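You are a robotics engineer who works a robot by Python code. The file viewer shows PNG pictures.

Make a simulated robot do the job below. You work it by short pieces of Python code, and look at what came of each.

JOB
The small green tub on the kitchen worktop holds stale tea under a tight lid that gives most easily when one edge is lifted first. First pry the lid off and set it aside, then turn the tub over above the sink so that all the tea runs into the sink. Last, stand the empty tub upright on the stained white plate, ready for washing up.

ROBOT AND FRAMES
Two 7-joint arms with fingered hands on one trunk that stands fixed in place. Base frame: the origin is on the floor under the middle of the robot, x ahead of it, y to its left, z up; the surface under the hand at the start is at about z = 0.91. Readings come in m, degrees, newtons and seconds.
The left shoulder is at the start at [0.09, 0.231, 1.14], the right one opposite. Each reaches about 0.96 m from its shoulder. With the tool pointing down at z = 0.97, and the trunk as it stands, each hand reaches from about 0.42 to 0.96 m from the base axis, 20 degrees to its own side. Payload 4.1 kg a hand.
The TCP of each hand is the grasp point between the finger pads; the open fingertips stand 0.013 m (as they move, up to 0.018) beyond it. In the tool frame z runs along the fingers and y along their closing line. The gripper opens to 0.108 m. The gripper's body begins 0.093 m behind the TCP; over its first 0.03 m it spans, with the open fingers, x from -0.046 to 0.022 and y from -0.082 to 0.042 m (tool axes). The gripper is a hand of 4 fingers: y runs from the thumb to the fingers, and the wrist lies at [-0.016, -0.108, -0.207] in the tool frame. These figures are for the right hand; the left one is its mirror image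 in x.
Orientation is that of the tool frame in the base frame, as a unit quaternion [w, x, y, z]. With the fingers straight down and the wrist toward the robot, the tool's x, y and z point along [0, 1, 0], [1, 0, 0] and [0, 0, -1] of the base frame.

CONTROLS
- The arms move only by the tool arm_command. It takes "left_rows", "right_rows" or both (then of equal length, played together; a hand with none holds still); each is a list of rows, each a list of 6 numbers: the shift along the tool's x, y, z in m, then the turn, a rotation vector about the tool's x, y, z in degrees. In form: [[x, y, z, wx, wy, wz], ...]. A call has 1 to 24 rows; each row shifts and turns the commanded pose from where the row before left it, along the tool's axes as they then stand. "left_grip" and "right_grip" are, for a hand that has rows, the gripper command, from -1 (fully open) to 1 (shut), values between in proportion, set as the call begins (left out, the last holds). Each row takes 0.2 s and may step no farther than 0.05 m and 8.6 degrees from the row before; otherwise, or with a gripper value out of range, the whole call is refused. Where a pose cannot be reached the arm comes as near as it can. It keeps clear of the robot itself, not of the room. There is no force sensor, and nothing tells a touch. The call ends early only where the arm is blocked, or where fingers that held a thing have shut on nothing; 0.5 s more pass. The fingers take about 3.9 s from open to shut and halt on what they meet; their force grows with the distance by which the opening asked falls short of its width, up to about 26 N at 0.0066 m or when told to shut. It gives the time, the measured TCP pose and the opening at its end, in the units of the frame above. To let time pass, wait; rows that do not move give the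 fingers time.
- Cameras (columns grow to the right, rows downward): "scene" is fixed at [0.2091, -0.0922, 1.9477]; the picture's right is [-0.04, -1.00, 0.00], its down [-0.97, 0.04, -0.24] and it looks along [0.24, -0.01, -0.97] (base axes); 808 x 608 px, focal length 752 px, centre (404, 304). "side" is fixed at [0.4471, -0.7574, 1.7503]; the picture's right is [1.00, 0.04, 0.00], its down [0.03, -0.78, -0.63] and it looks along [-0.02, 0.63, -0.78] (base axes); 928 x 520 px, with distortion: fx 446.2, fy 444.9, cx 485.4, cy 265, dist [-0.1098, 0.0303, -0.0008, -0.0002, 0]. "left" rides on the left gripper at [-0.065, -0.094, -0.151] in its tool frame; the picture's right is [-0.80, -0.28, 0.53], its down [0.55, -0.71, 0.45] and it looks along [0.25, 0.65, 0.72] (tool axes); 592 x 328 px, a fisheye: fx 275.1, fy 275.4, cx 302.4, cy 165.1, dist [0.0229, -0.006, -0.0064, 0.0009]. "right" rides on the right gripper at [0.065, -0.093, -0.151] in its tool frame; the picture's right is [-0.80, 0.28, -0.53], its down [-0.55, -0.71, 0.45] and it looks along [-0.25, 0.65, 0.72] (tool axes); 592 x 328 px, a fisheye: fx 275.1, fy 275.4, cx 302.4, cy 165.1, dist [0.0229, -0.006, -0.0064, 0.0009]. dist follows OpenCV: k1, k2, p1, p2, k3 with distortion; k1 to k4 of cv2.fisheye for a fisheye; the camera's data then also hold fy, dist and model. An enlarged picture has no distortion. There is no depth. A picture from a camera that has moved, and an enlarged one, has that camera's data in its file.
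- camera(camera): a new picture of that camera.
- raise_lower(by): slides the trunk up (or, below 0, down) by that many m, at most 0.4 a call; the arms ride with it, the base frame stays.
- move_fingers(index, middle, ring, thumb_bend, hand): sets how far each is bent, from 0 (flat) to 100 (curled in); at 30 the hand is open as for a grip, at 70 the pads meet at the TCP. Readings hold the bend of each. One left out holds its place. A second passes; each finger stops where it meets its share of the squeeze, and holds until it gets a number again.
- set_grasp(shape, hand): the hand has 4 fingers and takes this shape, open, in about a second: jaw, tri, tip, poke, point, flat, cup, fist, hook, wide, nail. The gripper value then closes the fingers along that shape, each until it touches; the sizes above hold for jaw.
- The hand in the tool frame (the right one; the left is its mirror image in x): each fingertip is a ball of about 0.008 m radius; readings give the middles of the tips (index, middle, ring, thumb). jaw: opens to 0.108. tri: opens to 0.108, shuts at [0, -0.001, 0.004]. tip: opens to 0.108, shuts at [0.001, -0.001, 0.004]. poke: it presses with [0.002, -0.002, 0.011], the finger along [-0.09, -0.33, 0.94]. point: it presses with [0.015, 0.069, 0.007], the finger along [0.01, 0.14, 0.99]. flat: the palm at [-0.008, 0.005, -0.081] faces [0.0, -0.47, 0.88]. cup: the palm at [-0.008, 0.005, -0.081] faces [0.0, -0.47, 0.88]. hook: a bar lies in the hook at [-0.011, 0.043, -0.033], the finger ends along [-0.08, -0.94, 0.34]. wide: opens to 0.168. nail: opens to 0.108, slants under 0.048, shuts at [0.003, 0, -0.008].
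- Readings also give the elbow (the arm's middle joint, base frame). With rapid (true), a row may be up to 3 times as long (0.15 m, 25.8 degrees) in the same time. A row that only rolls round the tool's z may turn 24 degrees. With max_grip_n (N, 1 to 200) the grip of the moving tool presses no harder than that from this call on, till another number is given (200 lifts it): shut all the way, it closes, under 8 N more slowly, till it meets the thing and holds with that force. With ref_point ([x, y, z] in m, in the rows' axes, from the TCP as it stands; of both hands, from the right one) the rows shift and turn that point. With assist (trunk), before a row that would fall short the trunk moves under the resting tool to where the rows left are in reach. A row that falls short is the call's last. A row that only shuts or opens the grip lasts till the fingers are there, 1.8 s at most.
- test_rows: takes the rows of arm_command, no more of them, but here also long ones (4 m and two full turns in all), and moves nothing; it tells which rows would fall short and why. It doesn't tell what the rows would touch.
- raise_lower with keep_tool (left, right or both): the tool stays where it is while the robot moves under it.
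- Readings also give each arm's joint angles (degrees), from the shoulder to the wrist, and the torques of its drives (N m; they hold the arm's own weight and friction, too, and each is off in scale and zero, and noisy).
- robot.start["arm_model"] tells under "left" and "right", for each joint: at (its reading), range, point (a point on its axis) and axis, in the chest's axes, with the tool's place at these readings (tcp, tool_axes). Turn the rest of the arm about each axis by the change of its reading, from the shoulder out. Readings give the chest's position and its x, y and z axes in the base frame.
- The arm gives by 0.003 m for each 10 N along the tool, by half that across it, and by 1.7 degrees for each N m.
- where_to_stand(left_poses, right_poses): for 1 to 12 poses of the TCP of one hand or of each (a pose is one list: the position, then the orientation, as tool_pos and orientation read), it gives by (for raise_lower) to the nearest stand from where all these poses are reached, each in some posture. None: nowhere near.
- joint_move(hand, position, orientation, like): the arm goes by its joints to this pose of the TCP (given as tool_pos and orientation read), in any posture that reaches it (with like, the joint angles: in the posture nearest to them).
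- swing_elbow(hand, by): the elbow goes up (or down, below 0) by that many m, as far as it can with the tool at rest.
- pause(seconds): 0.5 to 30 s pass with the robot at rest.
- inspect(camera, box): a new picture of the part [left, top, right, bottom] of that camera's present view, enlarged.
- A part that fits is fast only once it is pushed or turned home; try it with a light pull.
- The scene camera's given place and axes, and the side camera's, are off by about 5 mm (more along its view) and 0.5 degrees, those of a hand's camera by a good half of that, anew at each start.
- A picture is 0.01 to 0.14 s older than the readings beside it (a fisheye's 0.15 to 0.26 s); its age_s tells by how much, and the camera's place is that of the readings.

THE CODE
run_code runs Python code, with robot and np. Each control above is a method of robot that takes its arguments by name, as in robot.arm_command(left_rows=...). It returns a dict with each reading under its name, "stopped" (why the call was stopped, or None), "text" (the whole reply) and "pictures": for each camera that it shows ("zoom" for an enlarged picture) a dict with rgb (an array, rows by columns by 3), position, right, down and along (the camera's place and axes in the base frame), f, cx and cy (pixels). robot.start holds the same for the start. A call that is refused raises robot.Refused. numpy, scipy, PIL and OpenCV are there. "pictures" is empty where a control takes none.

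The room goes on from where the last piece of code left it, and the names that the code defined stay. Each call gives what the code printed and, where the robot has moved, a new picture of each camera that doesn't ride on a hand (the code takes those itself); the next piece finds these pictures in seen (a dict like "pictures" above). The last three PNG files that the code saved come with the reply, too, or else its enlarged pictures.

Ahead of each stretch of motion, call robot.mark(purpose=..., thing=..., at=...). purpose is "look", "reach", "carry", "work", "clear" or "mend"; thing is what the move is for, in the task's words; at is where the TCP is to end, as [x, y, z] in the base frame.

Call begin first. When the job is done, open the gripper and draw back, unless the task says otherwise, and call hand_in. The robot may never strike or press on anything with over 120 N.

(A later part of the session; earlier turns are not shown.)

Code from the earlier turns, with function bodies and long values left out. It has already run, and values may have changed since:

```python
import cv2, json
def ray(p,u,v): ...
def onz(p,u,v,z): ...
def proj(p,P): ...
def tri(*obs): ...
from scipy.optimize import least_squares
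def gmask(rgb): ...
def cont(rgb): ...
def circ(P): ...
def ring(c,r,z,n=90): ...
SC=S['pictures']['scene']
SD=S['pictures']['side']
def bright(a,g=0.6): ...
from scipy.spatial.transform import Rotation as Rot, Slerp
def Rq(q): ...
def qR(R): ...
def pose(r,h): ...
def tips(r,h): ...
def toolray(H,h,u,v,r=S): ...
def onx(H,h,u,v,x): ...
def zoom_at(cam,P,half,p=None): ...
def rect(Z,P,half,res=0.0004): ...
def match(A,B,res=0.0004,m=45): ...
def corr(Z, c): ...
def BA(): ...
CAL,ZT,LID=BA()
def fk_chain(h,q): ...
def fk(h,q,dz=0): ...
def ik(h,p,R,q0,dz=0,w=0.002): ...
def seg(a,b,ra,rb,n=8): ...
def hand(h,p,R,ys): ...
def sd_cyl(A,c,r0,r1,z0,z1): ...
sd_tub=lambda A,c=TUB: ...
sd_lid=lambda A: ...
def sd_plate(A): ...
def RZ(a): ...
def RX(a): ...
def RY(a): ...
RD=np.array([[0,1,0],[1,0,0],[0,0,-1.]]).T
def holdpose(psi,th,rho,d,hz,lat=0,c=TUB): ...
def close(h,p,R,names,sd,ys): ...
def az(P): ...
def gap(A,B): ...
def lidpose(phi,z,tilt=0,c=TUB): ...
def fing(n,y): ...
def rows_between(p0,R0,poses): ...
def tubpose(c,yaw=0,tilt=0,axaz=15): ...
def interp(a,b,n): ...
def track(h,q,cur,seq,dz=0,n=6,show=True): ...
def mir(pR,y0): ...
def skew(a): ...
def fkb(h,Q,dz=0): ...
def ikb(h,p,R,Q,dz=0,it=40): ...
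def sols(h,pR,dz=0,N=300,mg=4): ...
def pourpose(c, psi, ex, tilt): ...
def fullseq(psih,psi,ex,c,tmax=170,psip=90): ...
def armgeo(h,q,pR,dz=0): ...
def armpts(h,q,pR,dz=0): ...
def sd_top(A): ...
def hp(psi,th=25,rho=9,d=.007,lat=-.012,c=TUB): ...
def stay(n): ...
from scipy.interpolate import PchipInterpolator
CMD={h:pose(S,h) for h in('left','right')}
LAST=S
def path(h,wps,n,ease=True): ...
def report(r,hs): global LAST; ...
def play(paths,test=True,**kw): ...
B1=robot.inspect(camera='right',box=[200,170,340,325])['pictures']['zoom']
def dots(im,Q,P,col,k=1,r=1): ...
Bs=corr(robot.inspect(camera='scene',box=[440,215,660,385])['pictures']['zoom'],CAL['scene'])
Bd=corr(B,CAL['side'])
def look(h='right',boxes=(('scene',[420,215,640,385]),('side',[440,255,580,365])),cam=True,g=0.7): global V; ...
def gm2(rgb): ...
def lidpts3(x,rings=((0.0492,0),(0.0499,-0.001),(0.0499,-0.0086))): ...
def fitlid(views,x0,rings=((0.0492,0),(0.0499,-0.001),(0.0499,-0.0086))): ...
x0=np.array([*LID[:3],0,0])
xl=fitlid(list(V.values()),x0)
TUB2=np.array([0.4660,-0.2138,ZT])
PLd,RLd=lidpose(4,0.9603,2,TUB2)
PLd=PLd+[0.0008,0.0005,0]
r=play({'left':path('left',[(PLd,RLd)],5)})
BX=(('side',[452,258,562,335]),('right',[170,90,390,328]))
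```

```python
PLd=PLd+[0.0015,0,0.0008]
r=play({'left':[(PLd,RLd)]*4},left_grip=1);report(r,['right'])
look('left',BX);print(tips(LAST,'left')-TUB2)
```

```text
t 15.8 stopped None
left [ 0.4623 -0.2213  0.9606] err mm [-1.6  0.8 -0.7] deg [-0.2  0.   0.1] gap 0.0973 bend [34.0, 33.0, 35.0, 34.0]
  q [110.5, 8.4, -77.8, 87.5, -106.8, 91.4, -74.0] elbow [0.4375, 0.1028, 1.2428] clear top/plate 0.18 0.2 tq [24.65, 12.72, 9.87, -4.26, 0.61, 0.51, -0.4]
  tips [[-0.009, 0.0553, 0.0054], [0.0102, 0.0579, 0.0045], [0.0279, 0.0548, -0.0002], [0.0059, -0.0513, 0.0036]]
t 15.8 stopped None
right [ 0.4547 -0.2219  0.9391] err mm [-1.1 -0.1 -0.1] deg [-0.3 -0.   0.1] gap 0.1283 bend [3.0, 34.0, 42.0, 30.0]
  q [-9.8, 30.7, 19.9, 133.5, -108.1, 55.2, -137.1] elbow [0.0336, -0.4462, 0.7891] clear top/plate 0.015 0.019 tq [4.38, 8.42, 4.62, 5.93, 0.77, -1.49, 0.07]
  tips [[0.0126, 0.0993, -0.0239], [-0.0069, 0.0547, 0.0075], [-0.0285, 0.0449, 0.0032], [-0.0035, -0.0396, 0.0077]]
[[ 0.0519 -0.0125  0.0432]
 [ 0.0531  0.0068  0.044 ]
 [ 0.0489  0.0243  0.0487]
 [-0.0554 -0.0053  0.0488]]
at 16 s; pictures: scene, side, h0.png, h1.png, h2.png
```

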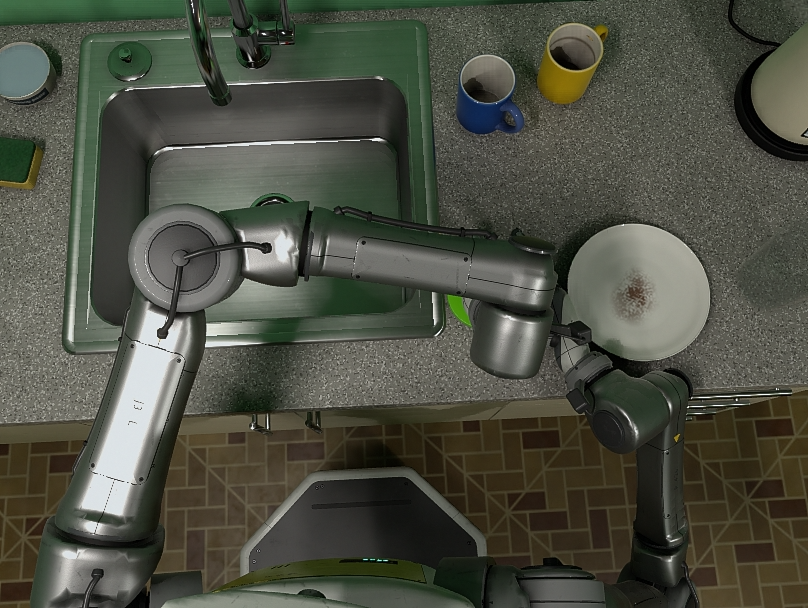

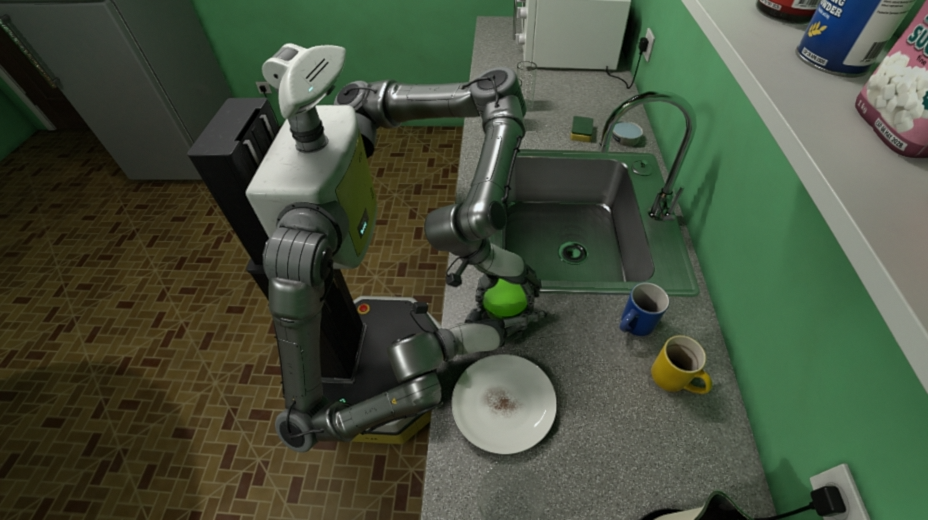

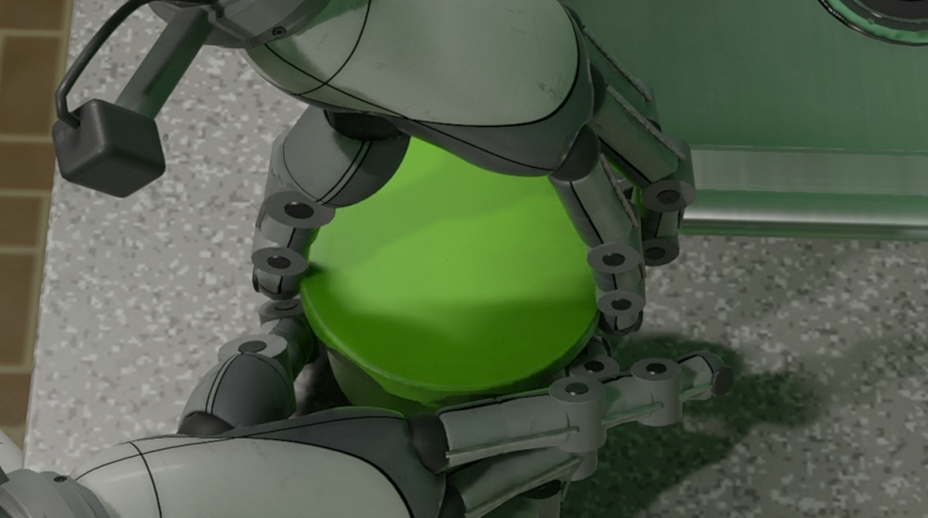

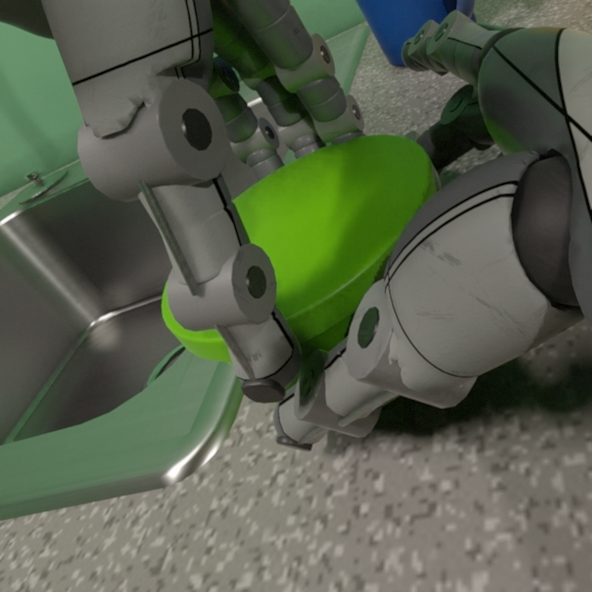

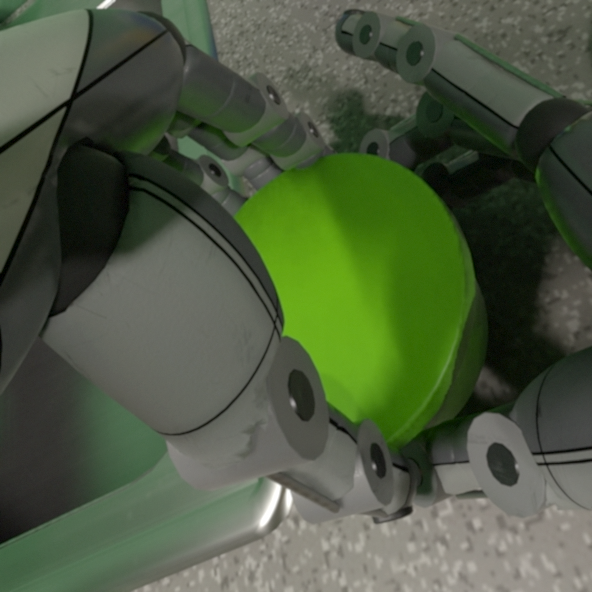

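```python
PIV=TUB2+RZ(4)@[-0.048,0,0.052];AX=RZ(4)@[0,-1,0]
def pry(a,up=0):
    M=Rot.from_rotvec(AX*np.radians(a)).as_matrix();return PIV+M@(PLd-PIV)+[0,0,up],M@RLd
R0=LAST
def wrench(h,r,r0):
    P,M,pts,axs=fkb(h,np.radians([r[h+'_joint angles']]));J=np.concatenate([np.cross(axs[0],P[0]-pts[0]),axs[0]],1)
    w=1/np.array([.5,.5,.4,.3,.1,.1,.06]);return np.linalg.lstsq(J*w[:,None],w*(np.array(r[h+'_joint torques'])-r0[h+'_joint torques']),rcond=None)[0].round(1)
robot.mark(purpose='work',thing='lid of the green tub',at=pry(6)[0].tolist())
r=play({'left':[pry(a) for a in np.linspace(0,6,8)[1:]]});report(r,['right'])
print(wrench('left',r,R0),wrench('right',r,R0))
look('left',BX);print(tips(LAST,'left')-TUB2,tips(LAST,'right')-TUB2)
```

```text
t 17.7 stopped None
left [ 0.4654 -0.2214  0.9658] err mm [ 1.7  0.7 -0.2] deg [-0.2  0.2  0.3] gap 0.0972 bend [34.0, 33.0, 35.0, 34.0]
  q [113.0, 7.5, -79.1, 89.7, -110.0, 92.9, -70.0] elbow [0.4302, 0.0961, 1.2599] clear top/plate 0.176 0.199 tq [24.17, 14.19, 9.19, -4.85, 0.11, 0.49, -0.3]
  tips [[-0.009, 0.0553, 0.0054], [0.0102, 0.0579, 0.0045], [0.0279, 0.0548, -0.0002], [0.0062, -0.052, 0.0038]]
t 17.7 stopped None
right [ 0.455  -0.2218  0.9389] err mm [-0.8  0.  -0.3] deg [-0.2  0.2  0. ] gap 0.1281 bend [3.0, 34.0, 42.0, 30.0]
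  q [-9.7, 30.8, 19.8, 133.5, -108.1, 55.3, -136.9] elbow [0.0334, -0.4448, 0.7905] clear top/plate 0.015 0.019 tq [5.26, 9.52, 4.5, 6.44, 1.1, -1.46, -0.01]
  tips [[0.0126, 0.0993, -0.0239], [-0.0069, 0.0547, 0.0075], [-0.0302, 0.0454, 0.0032], [-0.0035, -0.0396, 0.0077]]
[ 2.8  1.9 -0.7 -0.5  0.1 -0.3] [ 1.4 -0.   3.1 -0.4  0.5  0.6]
[[ 0.0555 -0.0124  0.0541]
 [ 0.0565  0.0069  0.0551]
 [ 0.0518  0.0243  0.0595]
 [-0.0526 -0.0053  0.0485]] [[ 0.0756 -0.05    0.0652]
 [ 0.0435 -0.0194  0.028 ]
 [ 0.0338 -0.0306  0.0074]
 [-0.0462  0.0078  0.0165]]
at 18 s; pictures: scene, side, h0.png, h1.png, h2.png
```

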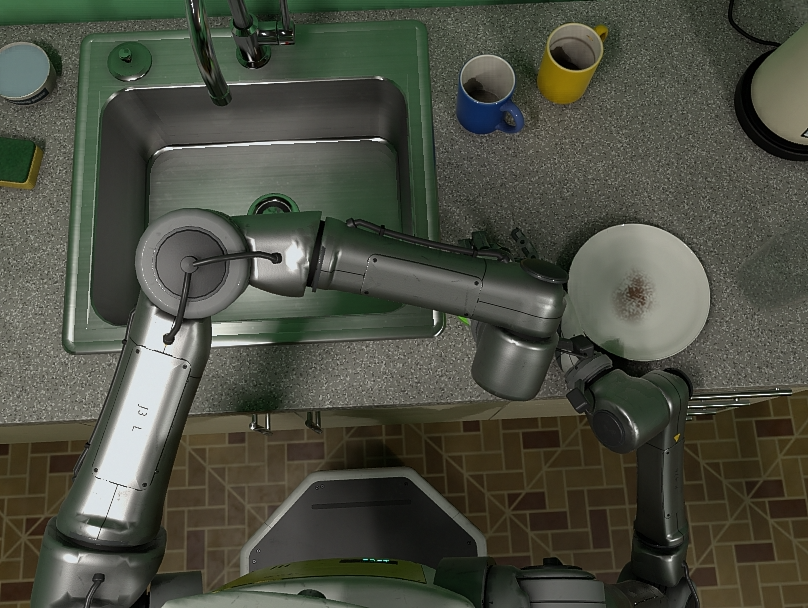

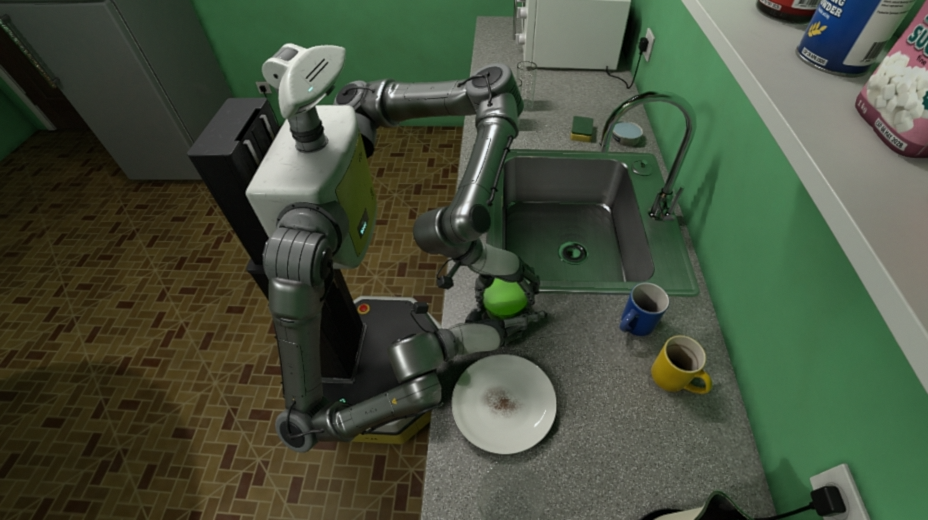

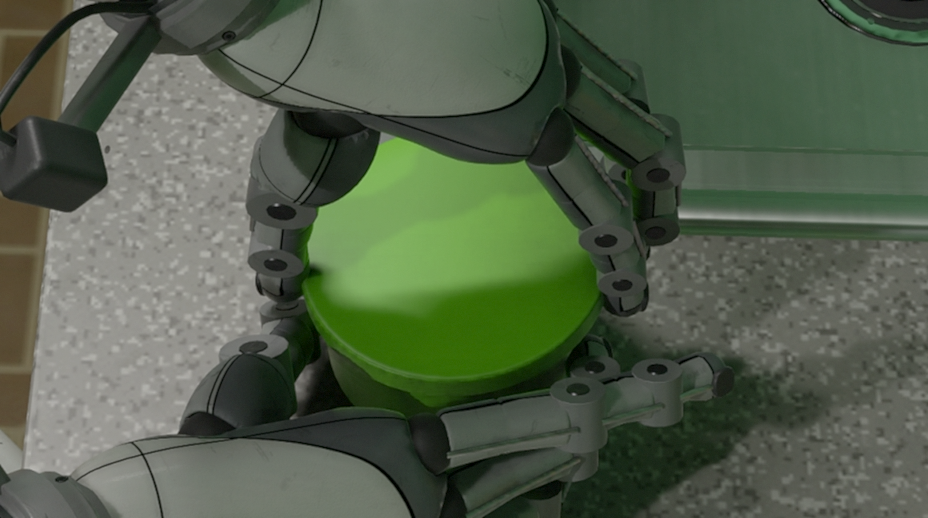

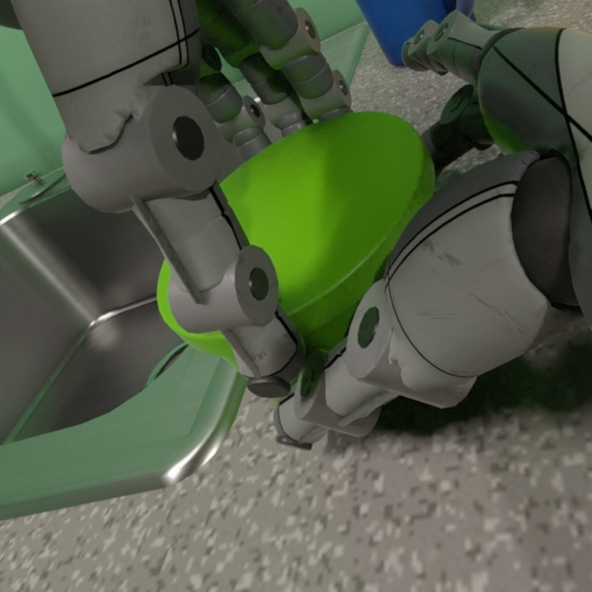

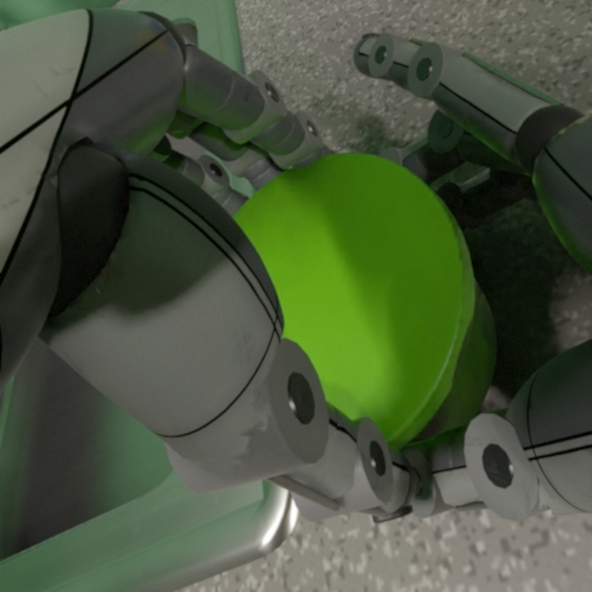

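```python
robot.mark(purpose='work',thing='lid of the green tub',at=pry(7,0.03)[0].tolist())
r=play({'left':path('left',[pry(8,0.006),pry(7,0.03)],7)});report(r,['right'])
print(wrench('left',r,R0),wrench('right',r,R0))
look('left',BX)
```

```text
t 19.6 stopped None
left [ 0.4637 -0.2206  0.9975] err mm [0.  1.5 0.7] deg [ 0.1 -0.2  0.2] gap 0.0971 bend [34.0, 33.0, 35.0, 38.0]
  q [115.7, 8.8, -77.5, 89.7, -108.5, 94.4, -71.2] elbow [0.4219, 0.0977, 1.2774] clear top/plate 0.205 0.225 tq [23.56, 15.03, 8.36, -4.93, 0.03, 0.42, -0.33]
  tips [[-0.009, 0.0553, 0.0054], [0.0102, 0.0579, 0.0045], [0.0274, 0.0553, 0.0017], [0.0062, -0.052, 0.0038]]
t 19.6 stopped None
right [ 0.4549 -0.2219  0.9389] err mm [-0.9 -0.1 -0.3] deg [-0.2  0.2  0. ] gap 0.1281 bend [3.0, 34.0, 42.0, 30.0]
  q [-9.7, 30.8, 19.8, 133.5, -108.1, 55.3, -136.9] elbow [0.0334, -0.4448, 0.7905] clear top/plate 0.015 0.019 tq [4.9, 9.67, 4.1, 6.08, 0.94, -1.4, 0.13]
  tips [[0.0126, 0.0993, -0.0239], [-0.0069, 0.0547, 0.0075], [-0.0302, 0.0454, 0.0032], [-0.0035, -0.0396, 0.0077]]
[ 4.6  4.1 -1.7 -1.   0.4 -0.6] [ 1.9  0.8  2.2 -0.3  0.6  0.3]
at 20 s; pictures: scene, side, h0.png, h1.png, h2.png
```

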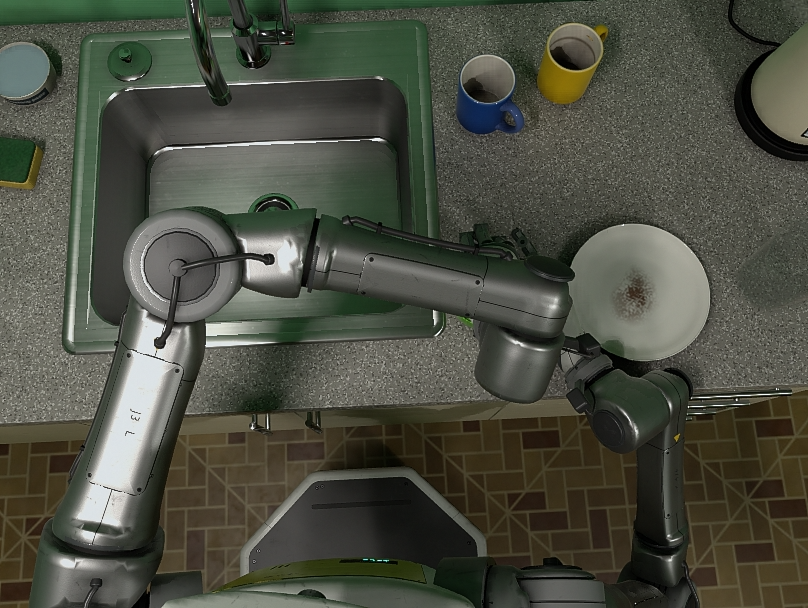

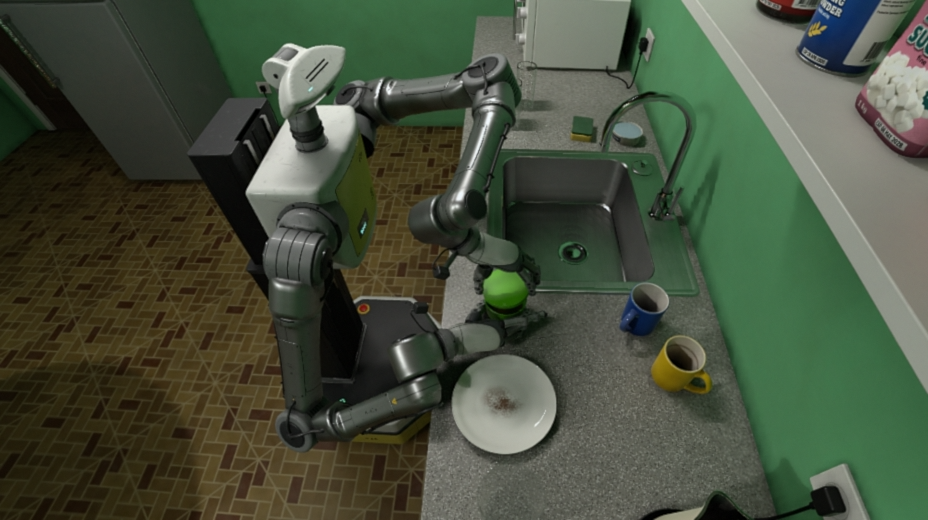

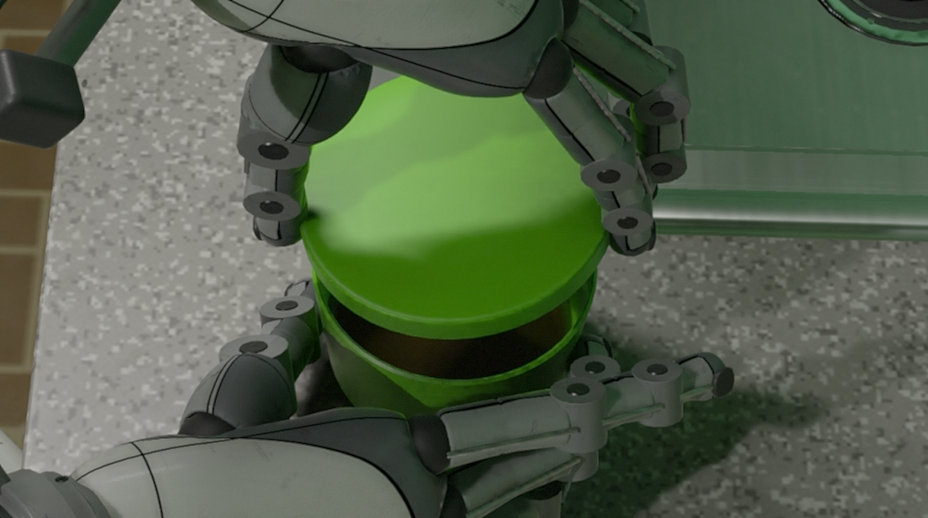

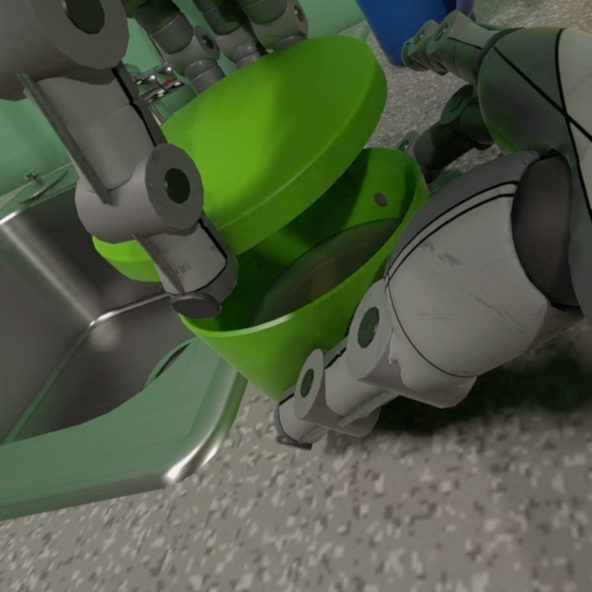

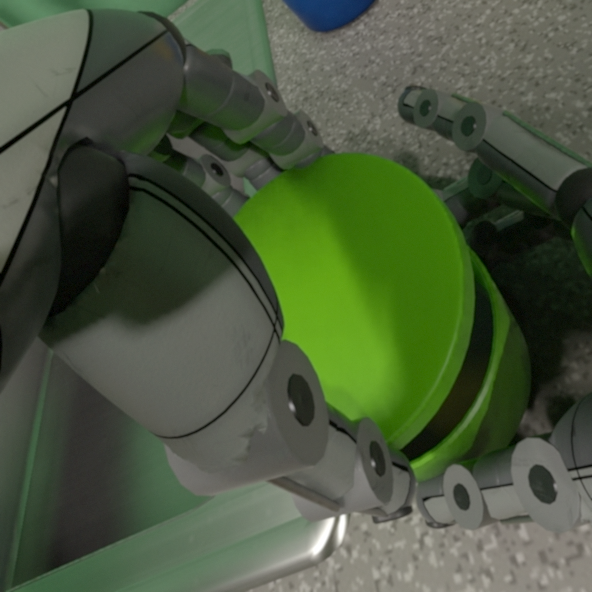

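```python
pg,Rg=pose(R0,'left')
lid_t=(ring(TUB2,0.0497,0.9559)-pg)@Rg;lc_t=Rg.T@(TUB2+[0,0,0.0459]-pg)
Rp=RX(-7)@RY(-3)@RLd
tp=np.array(LAST['left_fingertips'])@Rp.T
Pp=np.array([0.618,-0.224,0])-Rp@lc_t;Pp[2]=ZT+0.0083-tp[:,2].min()
print(Pp,'tip heights',Pp[2]+tp[:,2]-ZT,'lid edge',(Pp+lid_t@Rp.T)[:,2].min()-ZT,(Pp+lid_t@Rp.T)[:,2].max()-ZT)
Qs=corr(SC,CAL['scene']);Qd=corr(SD,CAL['side'])
print('mug',tri((Qs,488,79),(Qd,650,298)),'handle',tri((Qs,515,128),(Qd,625,323)))
robot.mark(purpose='carry',thing='lid of the green tub',at=Pp.tolist())
c=CMD['left'];mids=interp(c,(Pp,Rp),4)
r=play({'left':path('left',[(np.array([0.53,-0.222,1.012]),mids[1][1]),(np.array([0.60,Pp[1]+0.002,0.998]),mids[2][1]),(Pp+[0,0,0.035],Rp),(Pp,Rp)],14)})
look('left',(('side',[500,255,670,350]),('right',[200,60,420,260])));print(tips(LAST,'left'))
```

```text
[ 0.614  -0.2309  0.9236] tip heights [0.0098 0.0083 0.0089 0.0085] lid edge 0.0017257786157401922 0.014635416326589712
mug (array([ 0.761 , -0.2377,  1.0055]), [np.float64(0.00020380957353733947), np.float64(0.0002038095735374791)]) handle (array([ 0.7092, -0.276 ,  0.9656]), [np.float64(0.003646088961995141), np.float64(0.003646088961995341)])
t 22.9 stopped None
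left [ 0.613  -0.229   0.9233] err mm [-1.   1.9 -0.3] deg [-0.2 -0.4  0.4] gap 0.0967 bend [34.0, 33.0, 35.0, 38.0]
  q [102.2, 10.0, -80.8, 70.3, -116.1, 75.7, -86.7] elbow [0.4571, 0.1305, 1.1936] clear top/plate 0.134 0.169 tq [29.65, 11.66, 8.23, -4.13, 0.24, 0.37, -0.29]
  tips [[-0.009, 0.0553, 0.0054], [0.0091, 0.0578, 0.0041], [0.0265, 0.0542, -0.0002], [0.0062, -0.052, 0.0038]]
[[ 0.6689 -0.2343  0.92  ]
 [ 0.67   -0.216   0.919 ]
 [ 0.665  -0.1986  0.921 ]
 [ 0.5608 -0.2274  0.9179]]
at 23 s; pictures: scene, side, h0.png, h1.png, h2.png
```

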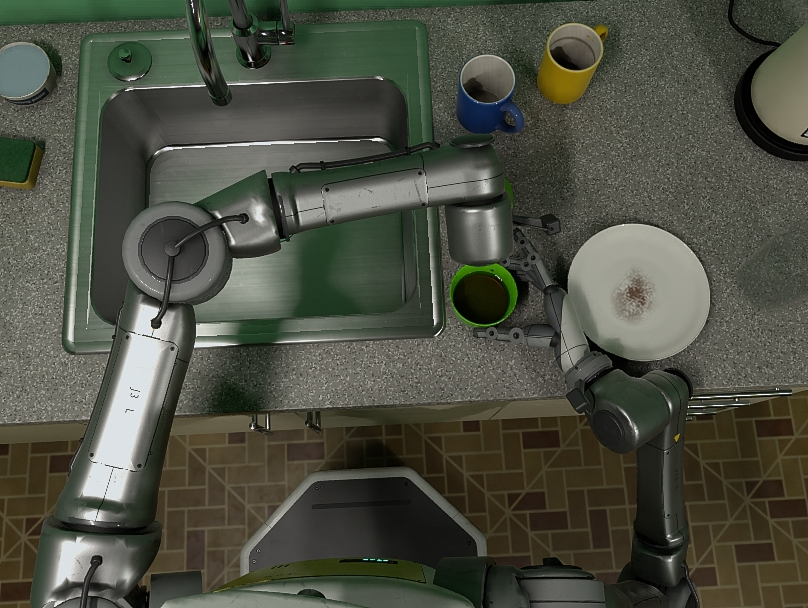

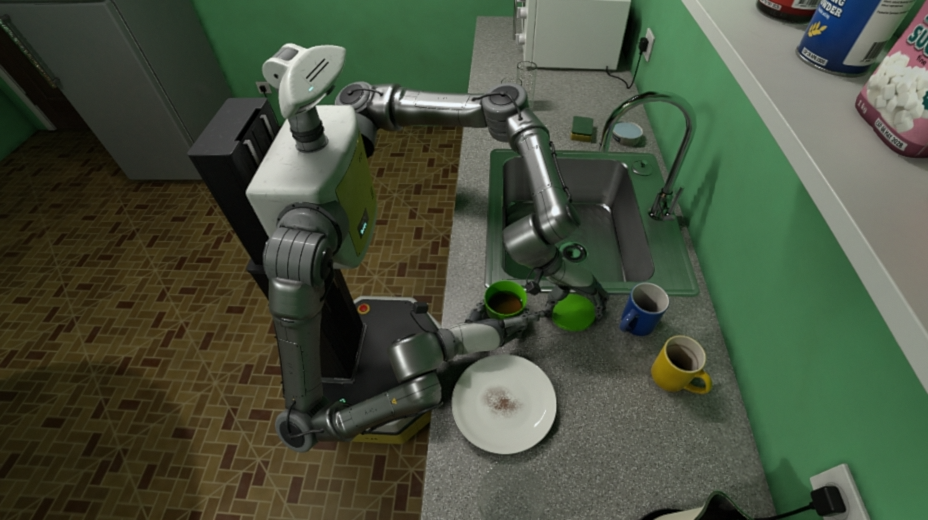

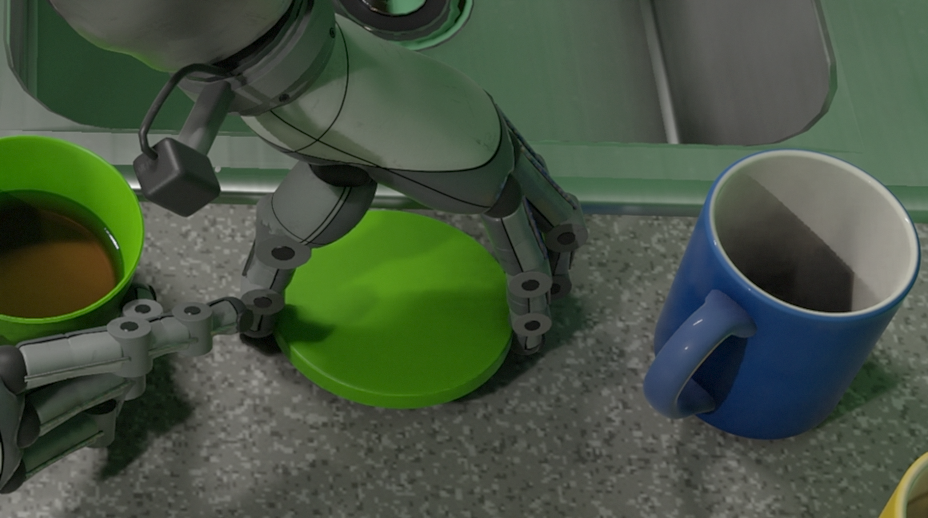

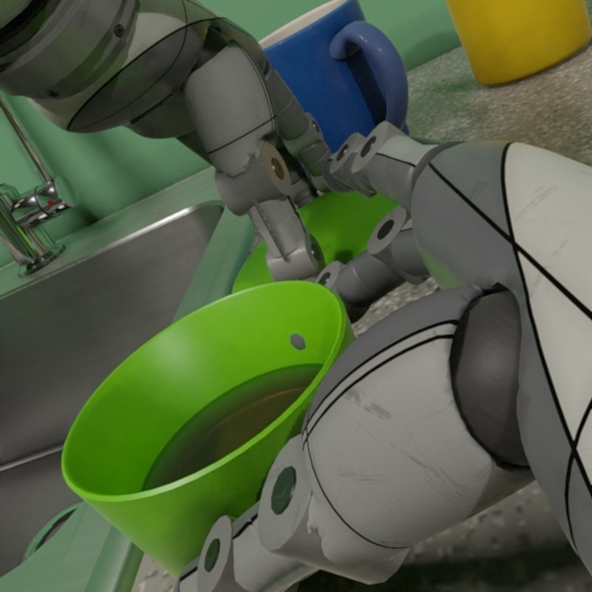

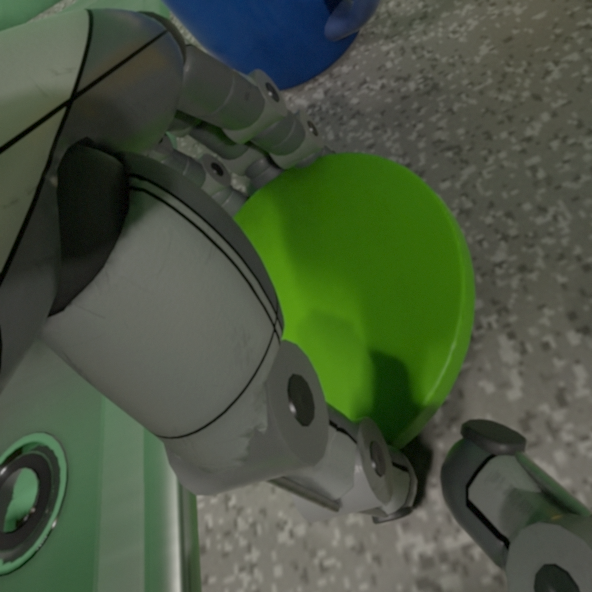

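```python
PARK=np.array([0.54,0.33,1.14])
robot.mark(purpose='clear',thing='lid of the green tub',at=PARK.tolist())
r=play({'left':[(Pp+[0.001*i,0,0.0002*i],Rp) for i in (0,1,2,3)]},left_grip=-1)
look('left',(('side',[500,255,670,350]),));print(tips(LAST,'left'))
```

```text
t 25.2 stopped None
left [ 0.6169 -0.2286  0.9251] err mm [-0.1  2.3  0.9] deg [-0.2 -0.1  0.3] gap 0.1046 bend [31.0, 30.0, 30.0, 33.0]
  q [102.2, 10.0, -80.7, 69.6, -115.8, 75.5, -87.4] elbow [0.4571, 0.1305, 1.1936] clear top/plate 0.137 0.172 tq [30.33, 13.37, 8.58, -3.42, 0.15, 0.07, -0.18]
  tips [[-0.0079, 0.0589, 0.0044], [0.0086, 0.0623, 0.0038], [0.0279, 0.0618, 0.0], [0.0074, -0.0602, 0.0019]]
[[ 0.6763 -0.2324  0.9224]
 [ 0.6784 -0.2158  0.9209]
 [ 0.6764 -0.1962  0.9222]
 [ 0.5564 -0.2262  0.9216]]
at 25 s; pictures: scene, side, h0.png, h1.png
```

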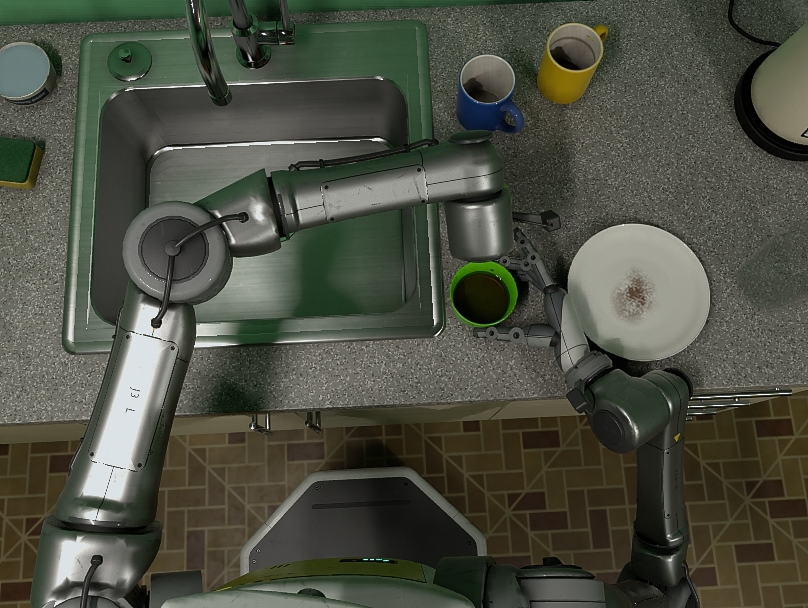

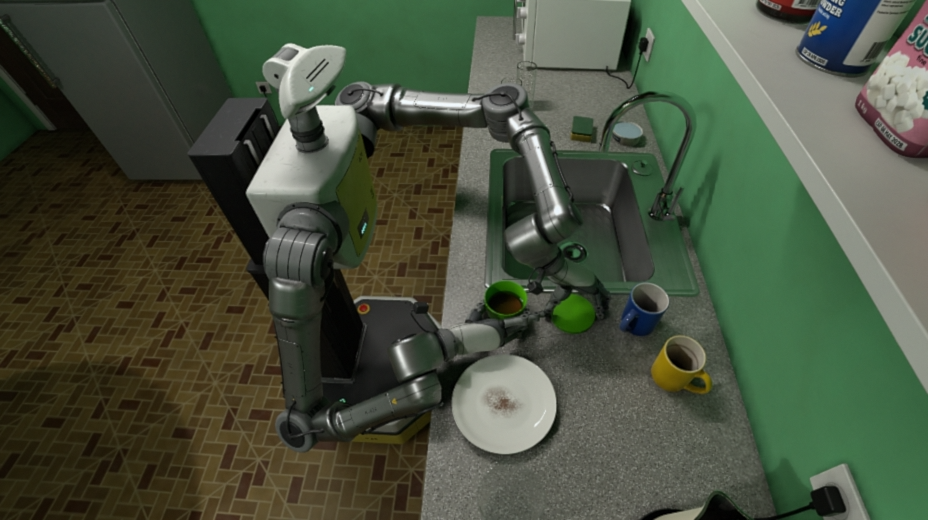

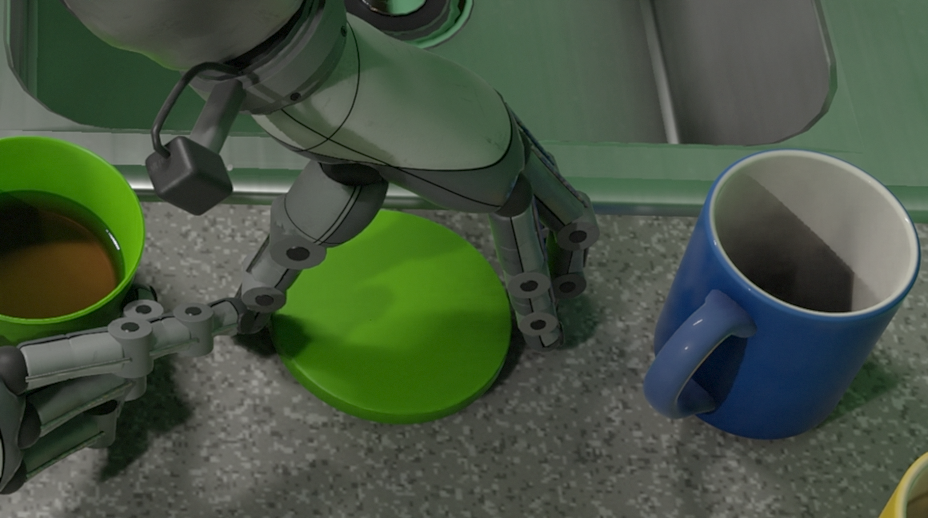

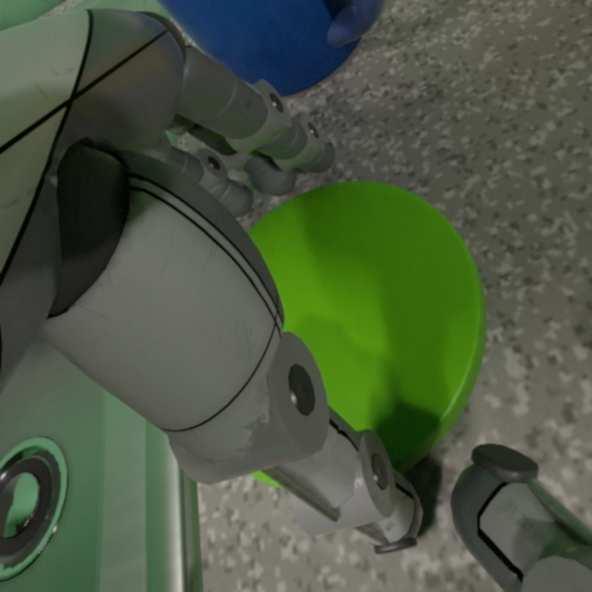

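```python
c=CMD['left'];Rk=RZ(-5)@RD
wp=[(c[0]+[0,0.006,0.05],Rp),(np.array([0.555,-0.06,1.08]),interp(c,(PARK,Rk),3)[0][1]),(np.array([0.54,0.10,1.12]),interp(c,(PARK,Rk),3)[1][1]),(PARK,Rk)]
Ql=track('left',LAST['left_joint angles'],c,wp)
if min(fk('left',q)[2][3][2] for q in Ql)>1.17:
    r=play({'left':path('left',wp,17)})
look('right',(('scene',[420,215,640,385]),('side',[452,258,562,335])))
```

```text
[ 105.   12.  -78.   68. -112.   78.  -91.] 0.0 elbow [0.45 0.13 1.22] wrist [ 0.5  -0.19  1.18]
[ 109.   39.  -73.   99. -103.   86.  -93.] 0.0 elbow [0.43 0.3  1.29] wrist [ 0.44 -0.03  1.28]
[ 105.   64.  -69.  111.  -96.   84. -109.] 0.0 elbow [0.36 0.45 1.3 ] wrist [0.43 0.13 1.33]
[  95.   95.  -67.  107.  -85.   75. -147.] 0.0 elbow [0.2  0.58 1.26] wrist [0.43 0.36 1.35]
Traceback (most recent call last):
  File "code33", line 6, in <module>
    r=play({'left':path('left',wp,17)})
  File "code20", line 28, in play
    r=robot.arm_command(**a,**kw)
Refused: row 5 steps farther than a row can; nothing moved
at 25 s; pictures: scene, side
```

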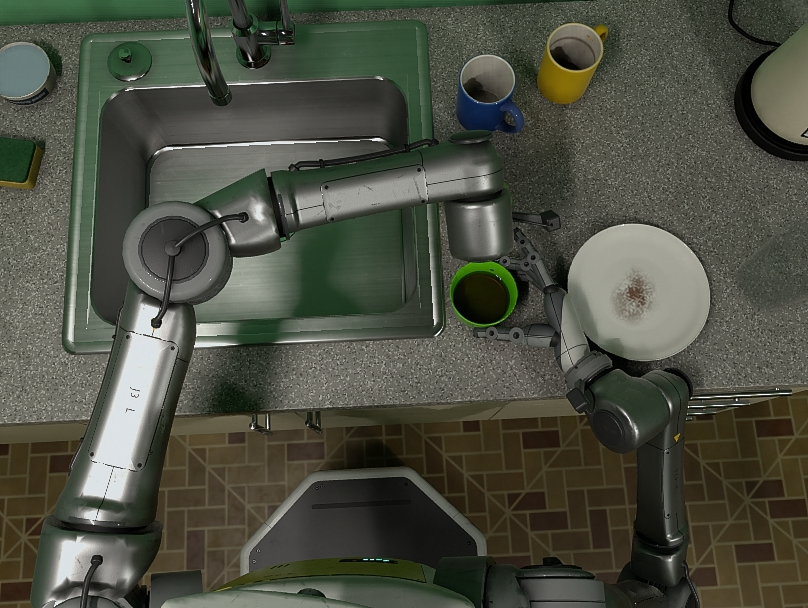

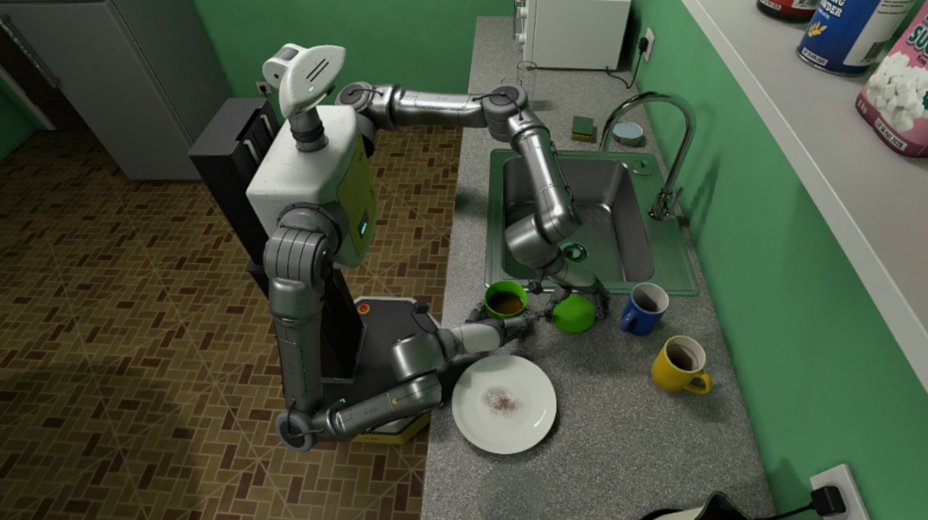

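```python
r=play({'left':path('left',wp,20)})
look('right',(('scene',[420,215,640,385]),('side',[452,258,562,335])))
```

```text
Traceback (most recent call last):
  File "code34", line 2, in <module>
    r=play({'left':path('left',wp,20)})
  File "code20", line 28, in play
    r=robot.arm_command(**a,**kw)
Refused: row 7 steps farther than a row can; nothing moved
at 25 s; pictures: scene, side
```

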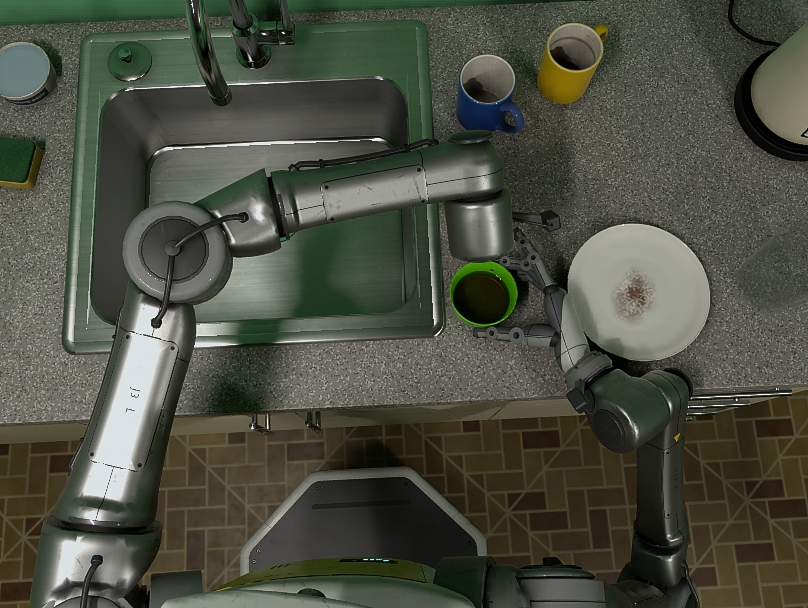

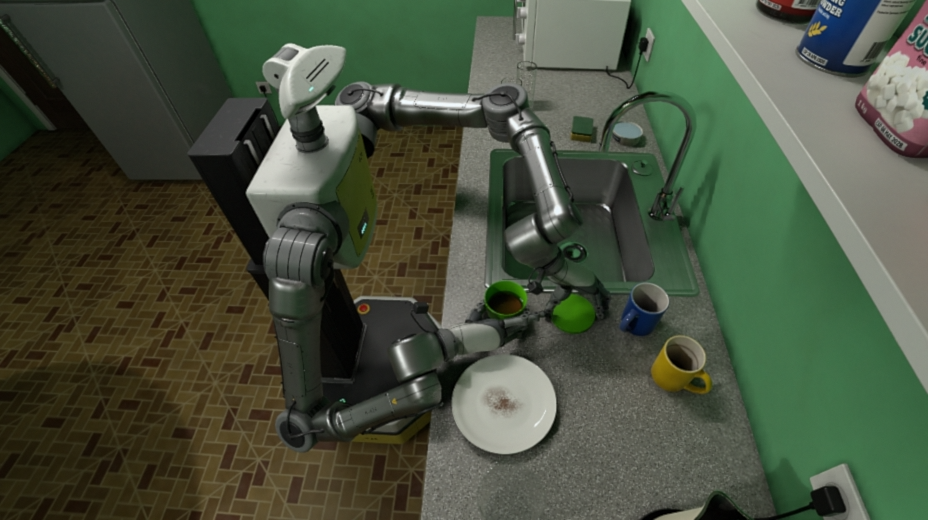

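```python
def path(h,wps,n,start=None):
    W=[start or CMD[h]]+list(wps)
    d=[max(np.linalg.norm(b[0]-a[0]),0.2*Rot.from_matrix(a[1].T@b[1]).magnitude(),1e-5) for a,b in zip(W,W[1:])]
    s=np.r_[0,np.cumsum(d)];s/=s[-1]
    fp=PchipInterpolator(s,[w[0] for w in W]);fr=Slerp(s,Rot.from_matrix([w[1] for w in W]))
    g=np.linspace(0,1,400);Rg_=fr(g)
    L=np.r_[0,np.cumsum(np.hypot(np.linalg.norm(np.diff(fp(g),axis=0),axis=1),0.2*(Rg_[:-1].inv()*Rg_[1:]).magnitude())+1e-9)]
    v=np.minimum(1,np.sin(np.pi*(np.arange(n)+.5)/n)*1.4);u=np.clip(np.interp(np.cumsum(v)/v.sum(),L/L[-1],g),0,1)
    return list(zip(fp(u),fr(u).as_matrix()))
P_=path('left',wp,19);print(np.linalg.norm(np.array(rows_between(*CMD['left'],P_))[:,:3],axis=1).max())
r=play({'left':P_})
look('right',(('scene',[420,215,640,385]),('side',[452,258,562,335])))
```

```text
0.045590703021855826
t 30.1 stopped None
left [0.5404 0.3296 1.1381] err mm [ 0.4 -0.4 -1.9] deg [-0.3 -0.1  0.1] gap 0.1058 bend [32.0, 30.0, 30.0, 31.0]
  q [93.1, 95.0, -64.8, 107.9, -84.7, 74.9, -146.9] elbow [0.1995, 0.579, 1.2613] clear top/plate 0.299 0.74 tq [18.41, 4.4, 9.1, -5.57, 0.67, -0.39, -0.34]
  tips [[-0.0083, 0.0553, 0.0051], [0.0102, 0.062, 0.0048], [0.0279, 0.0618, 0.0], [0.0062, -0.0617, 0.0028]]
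at 30 s; pictures: scene, side, h0.png, h1.png, h2.png
```

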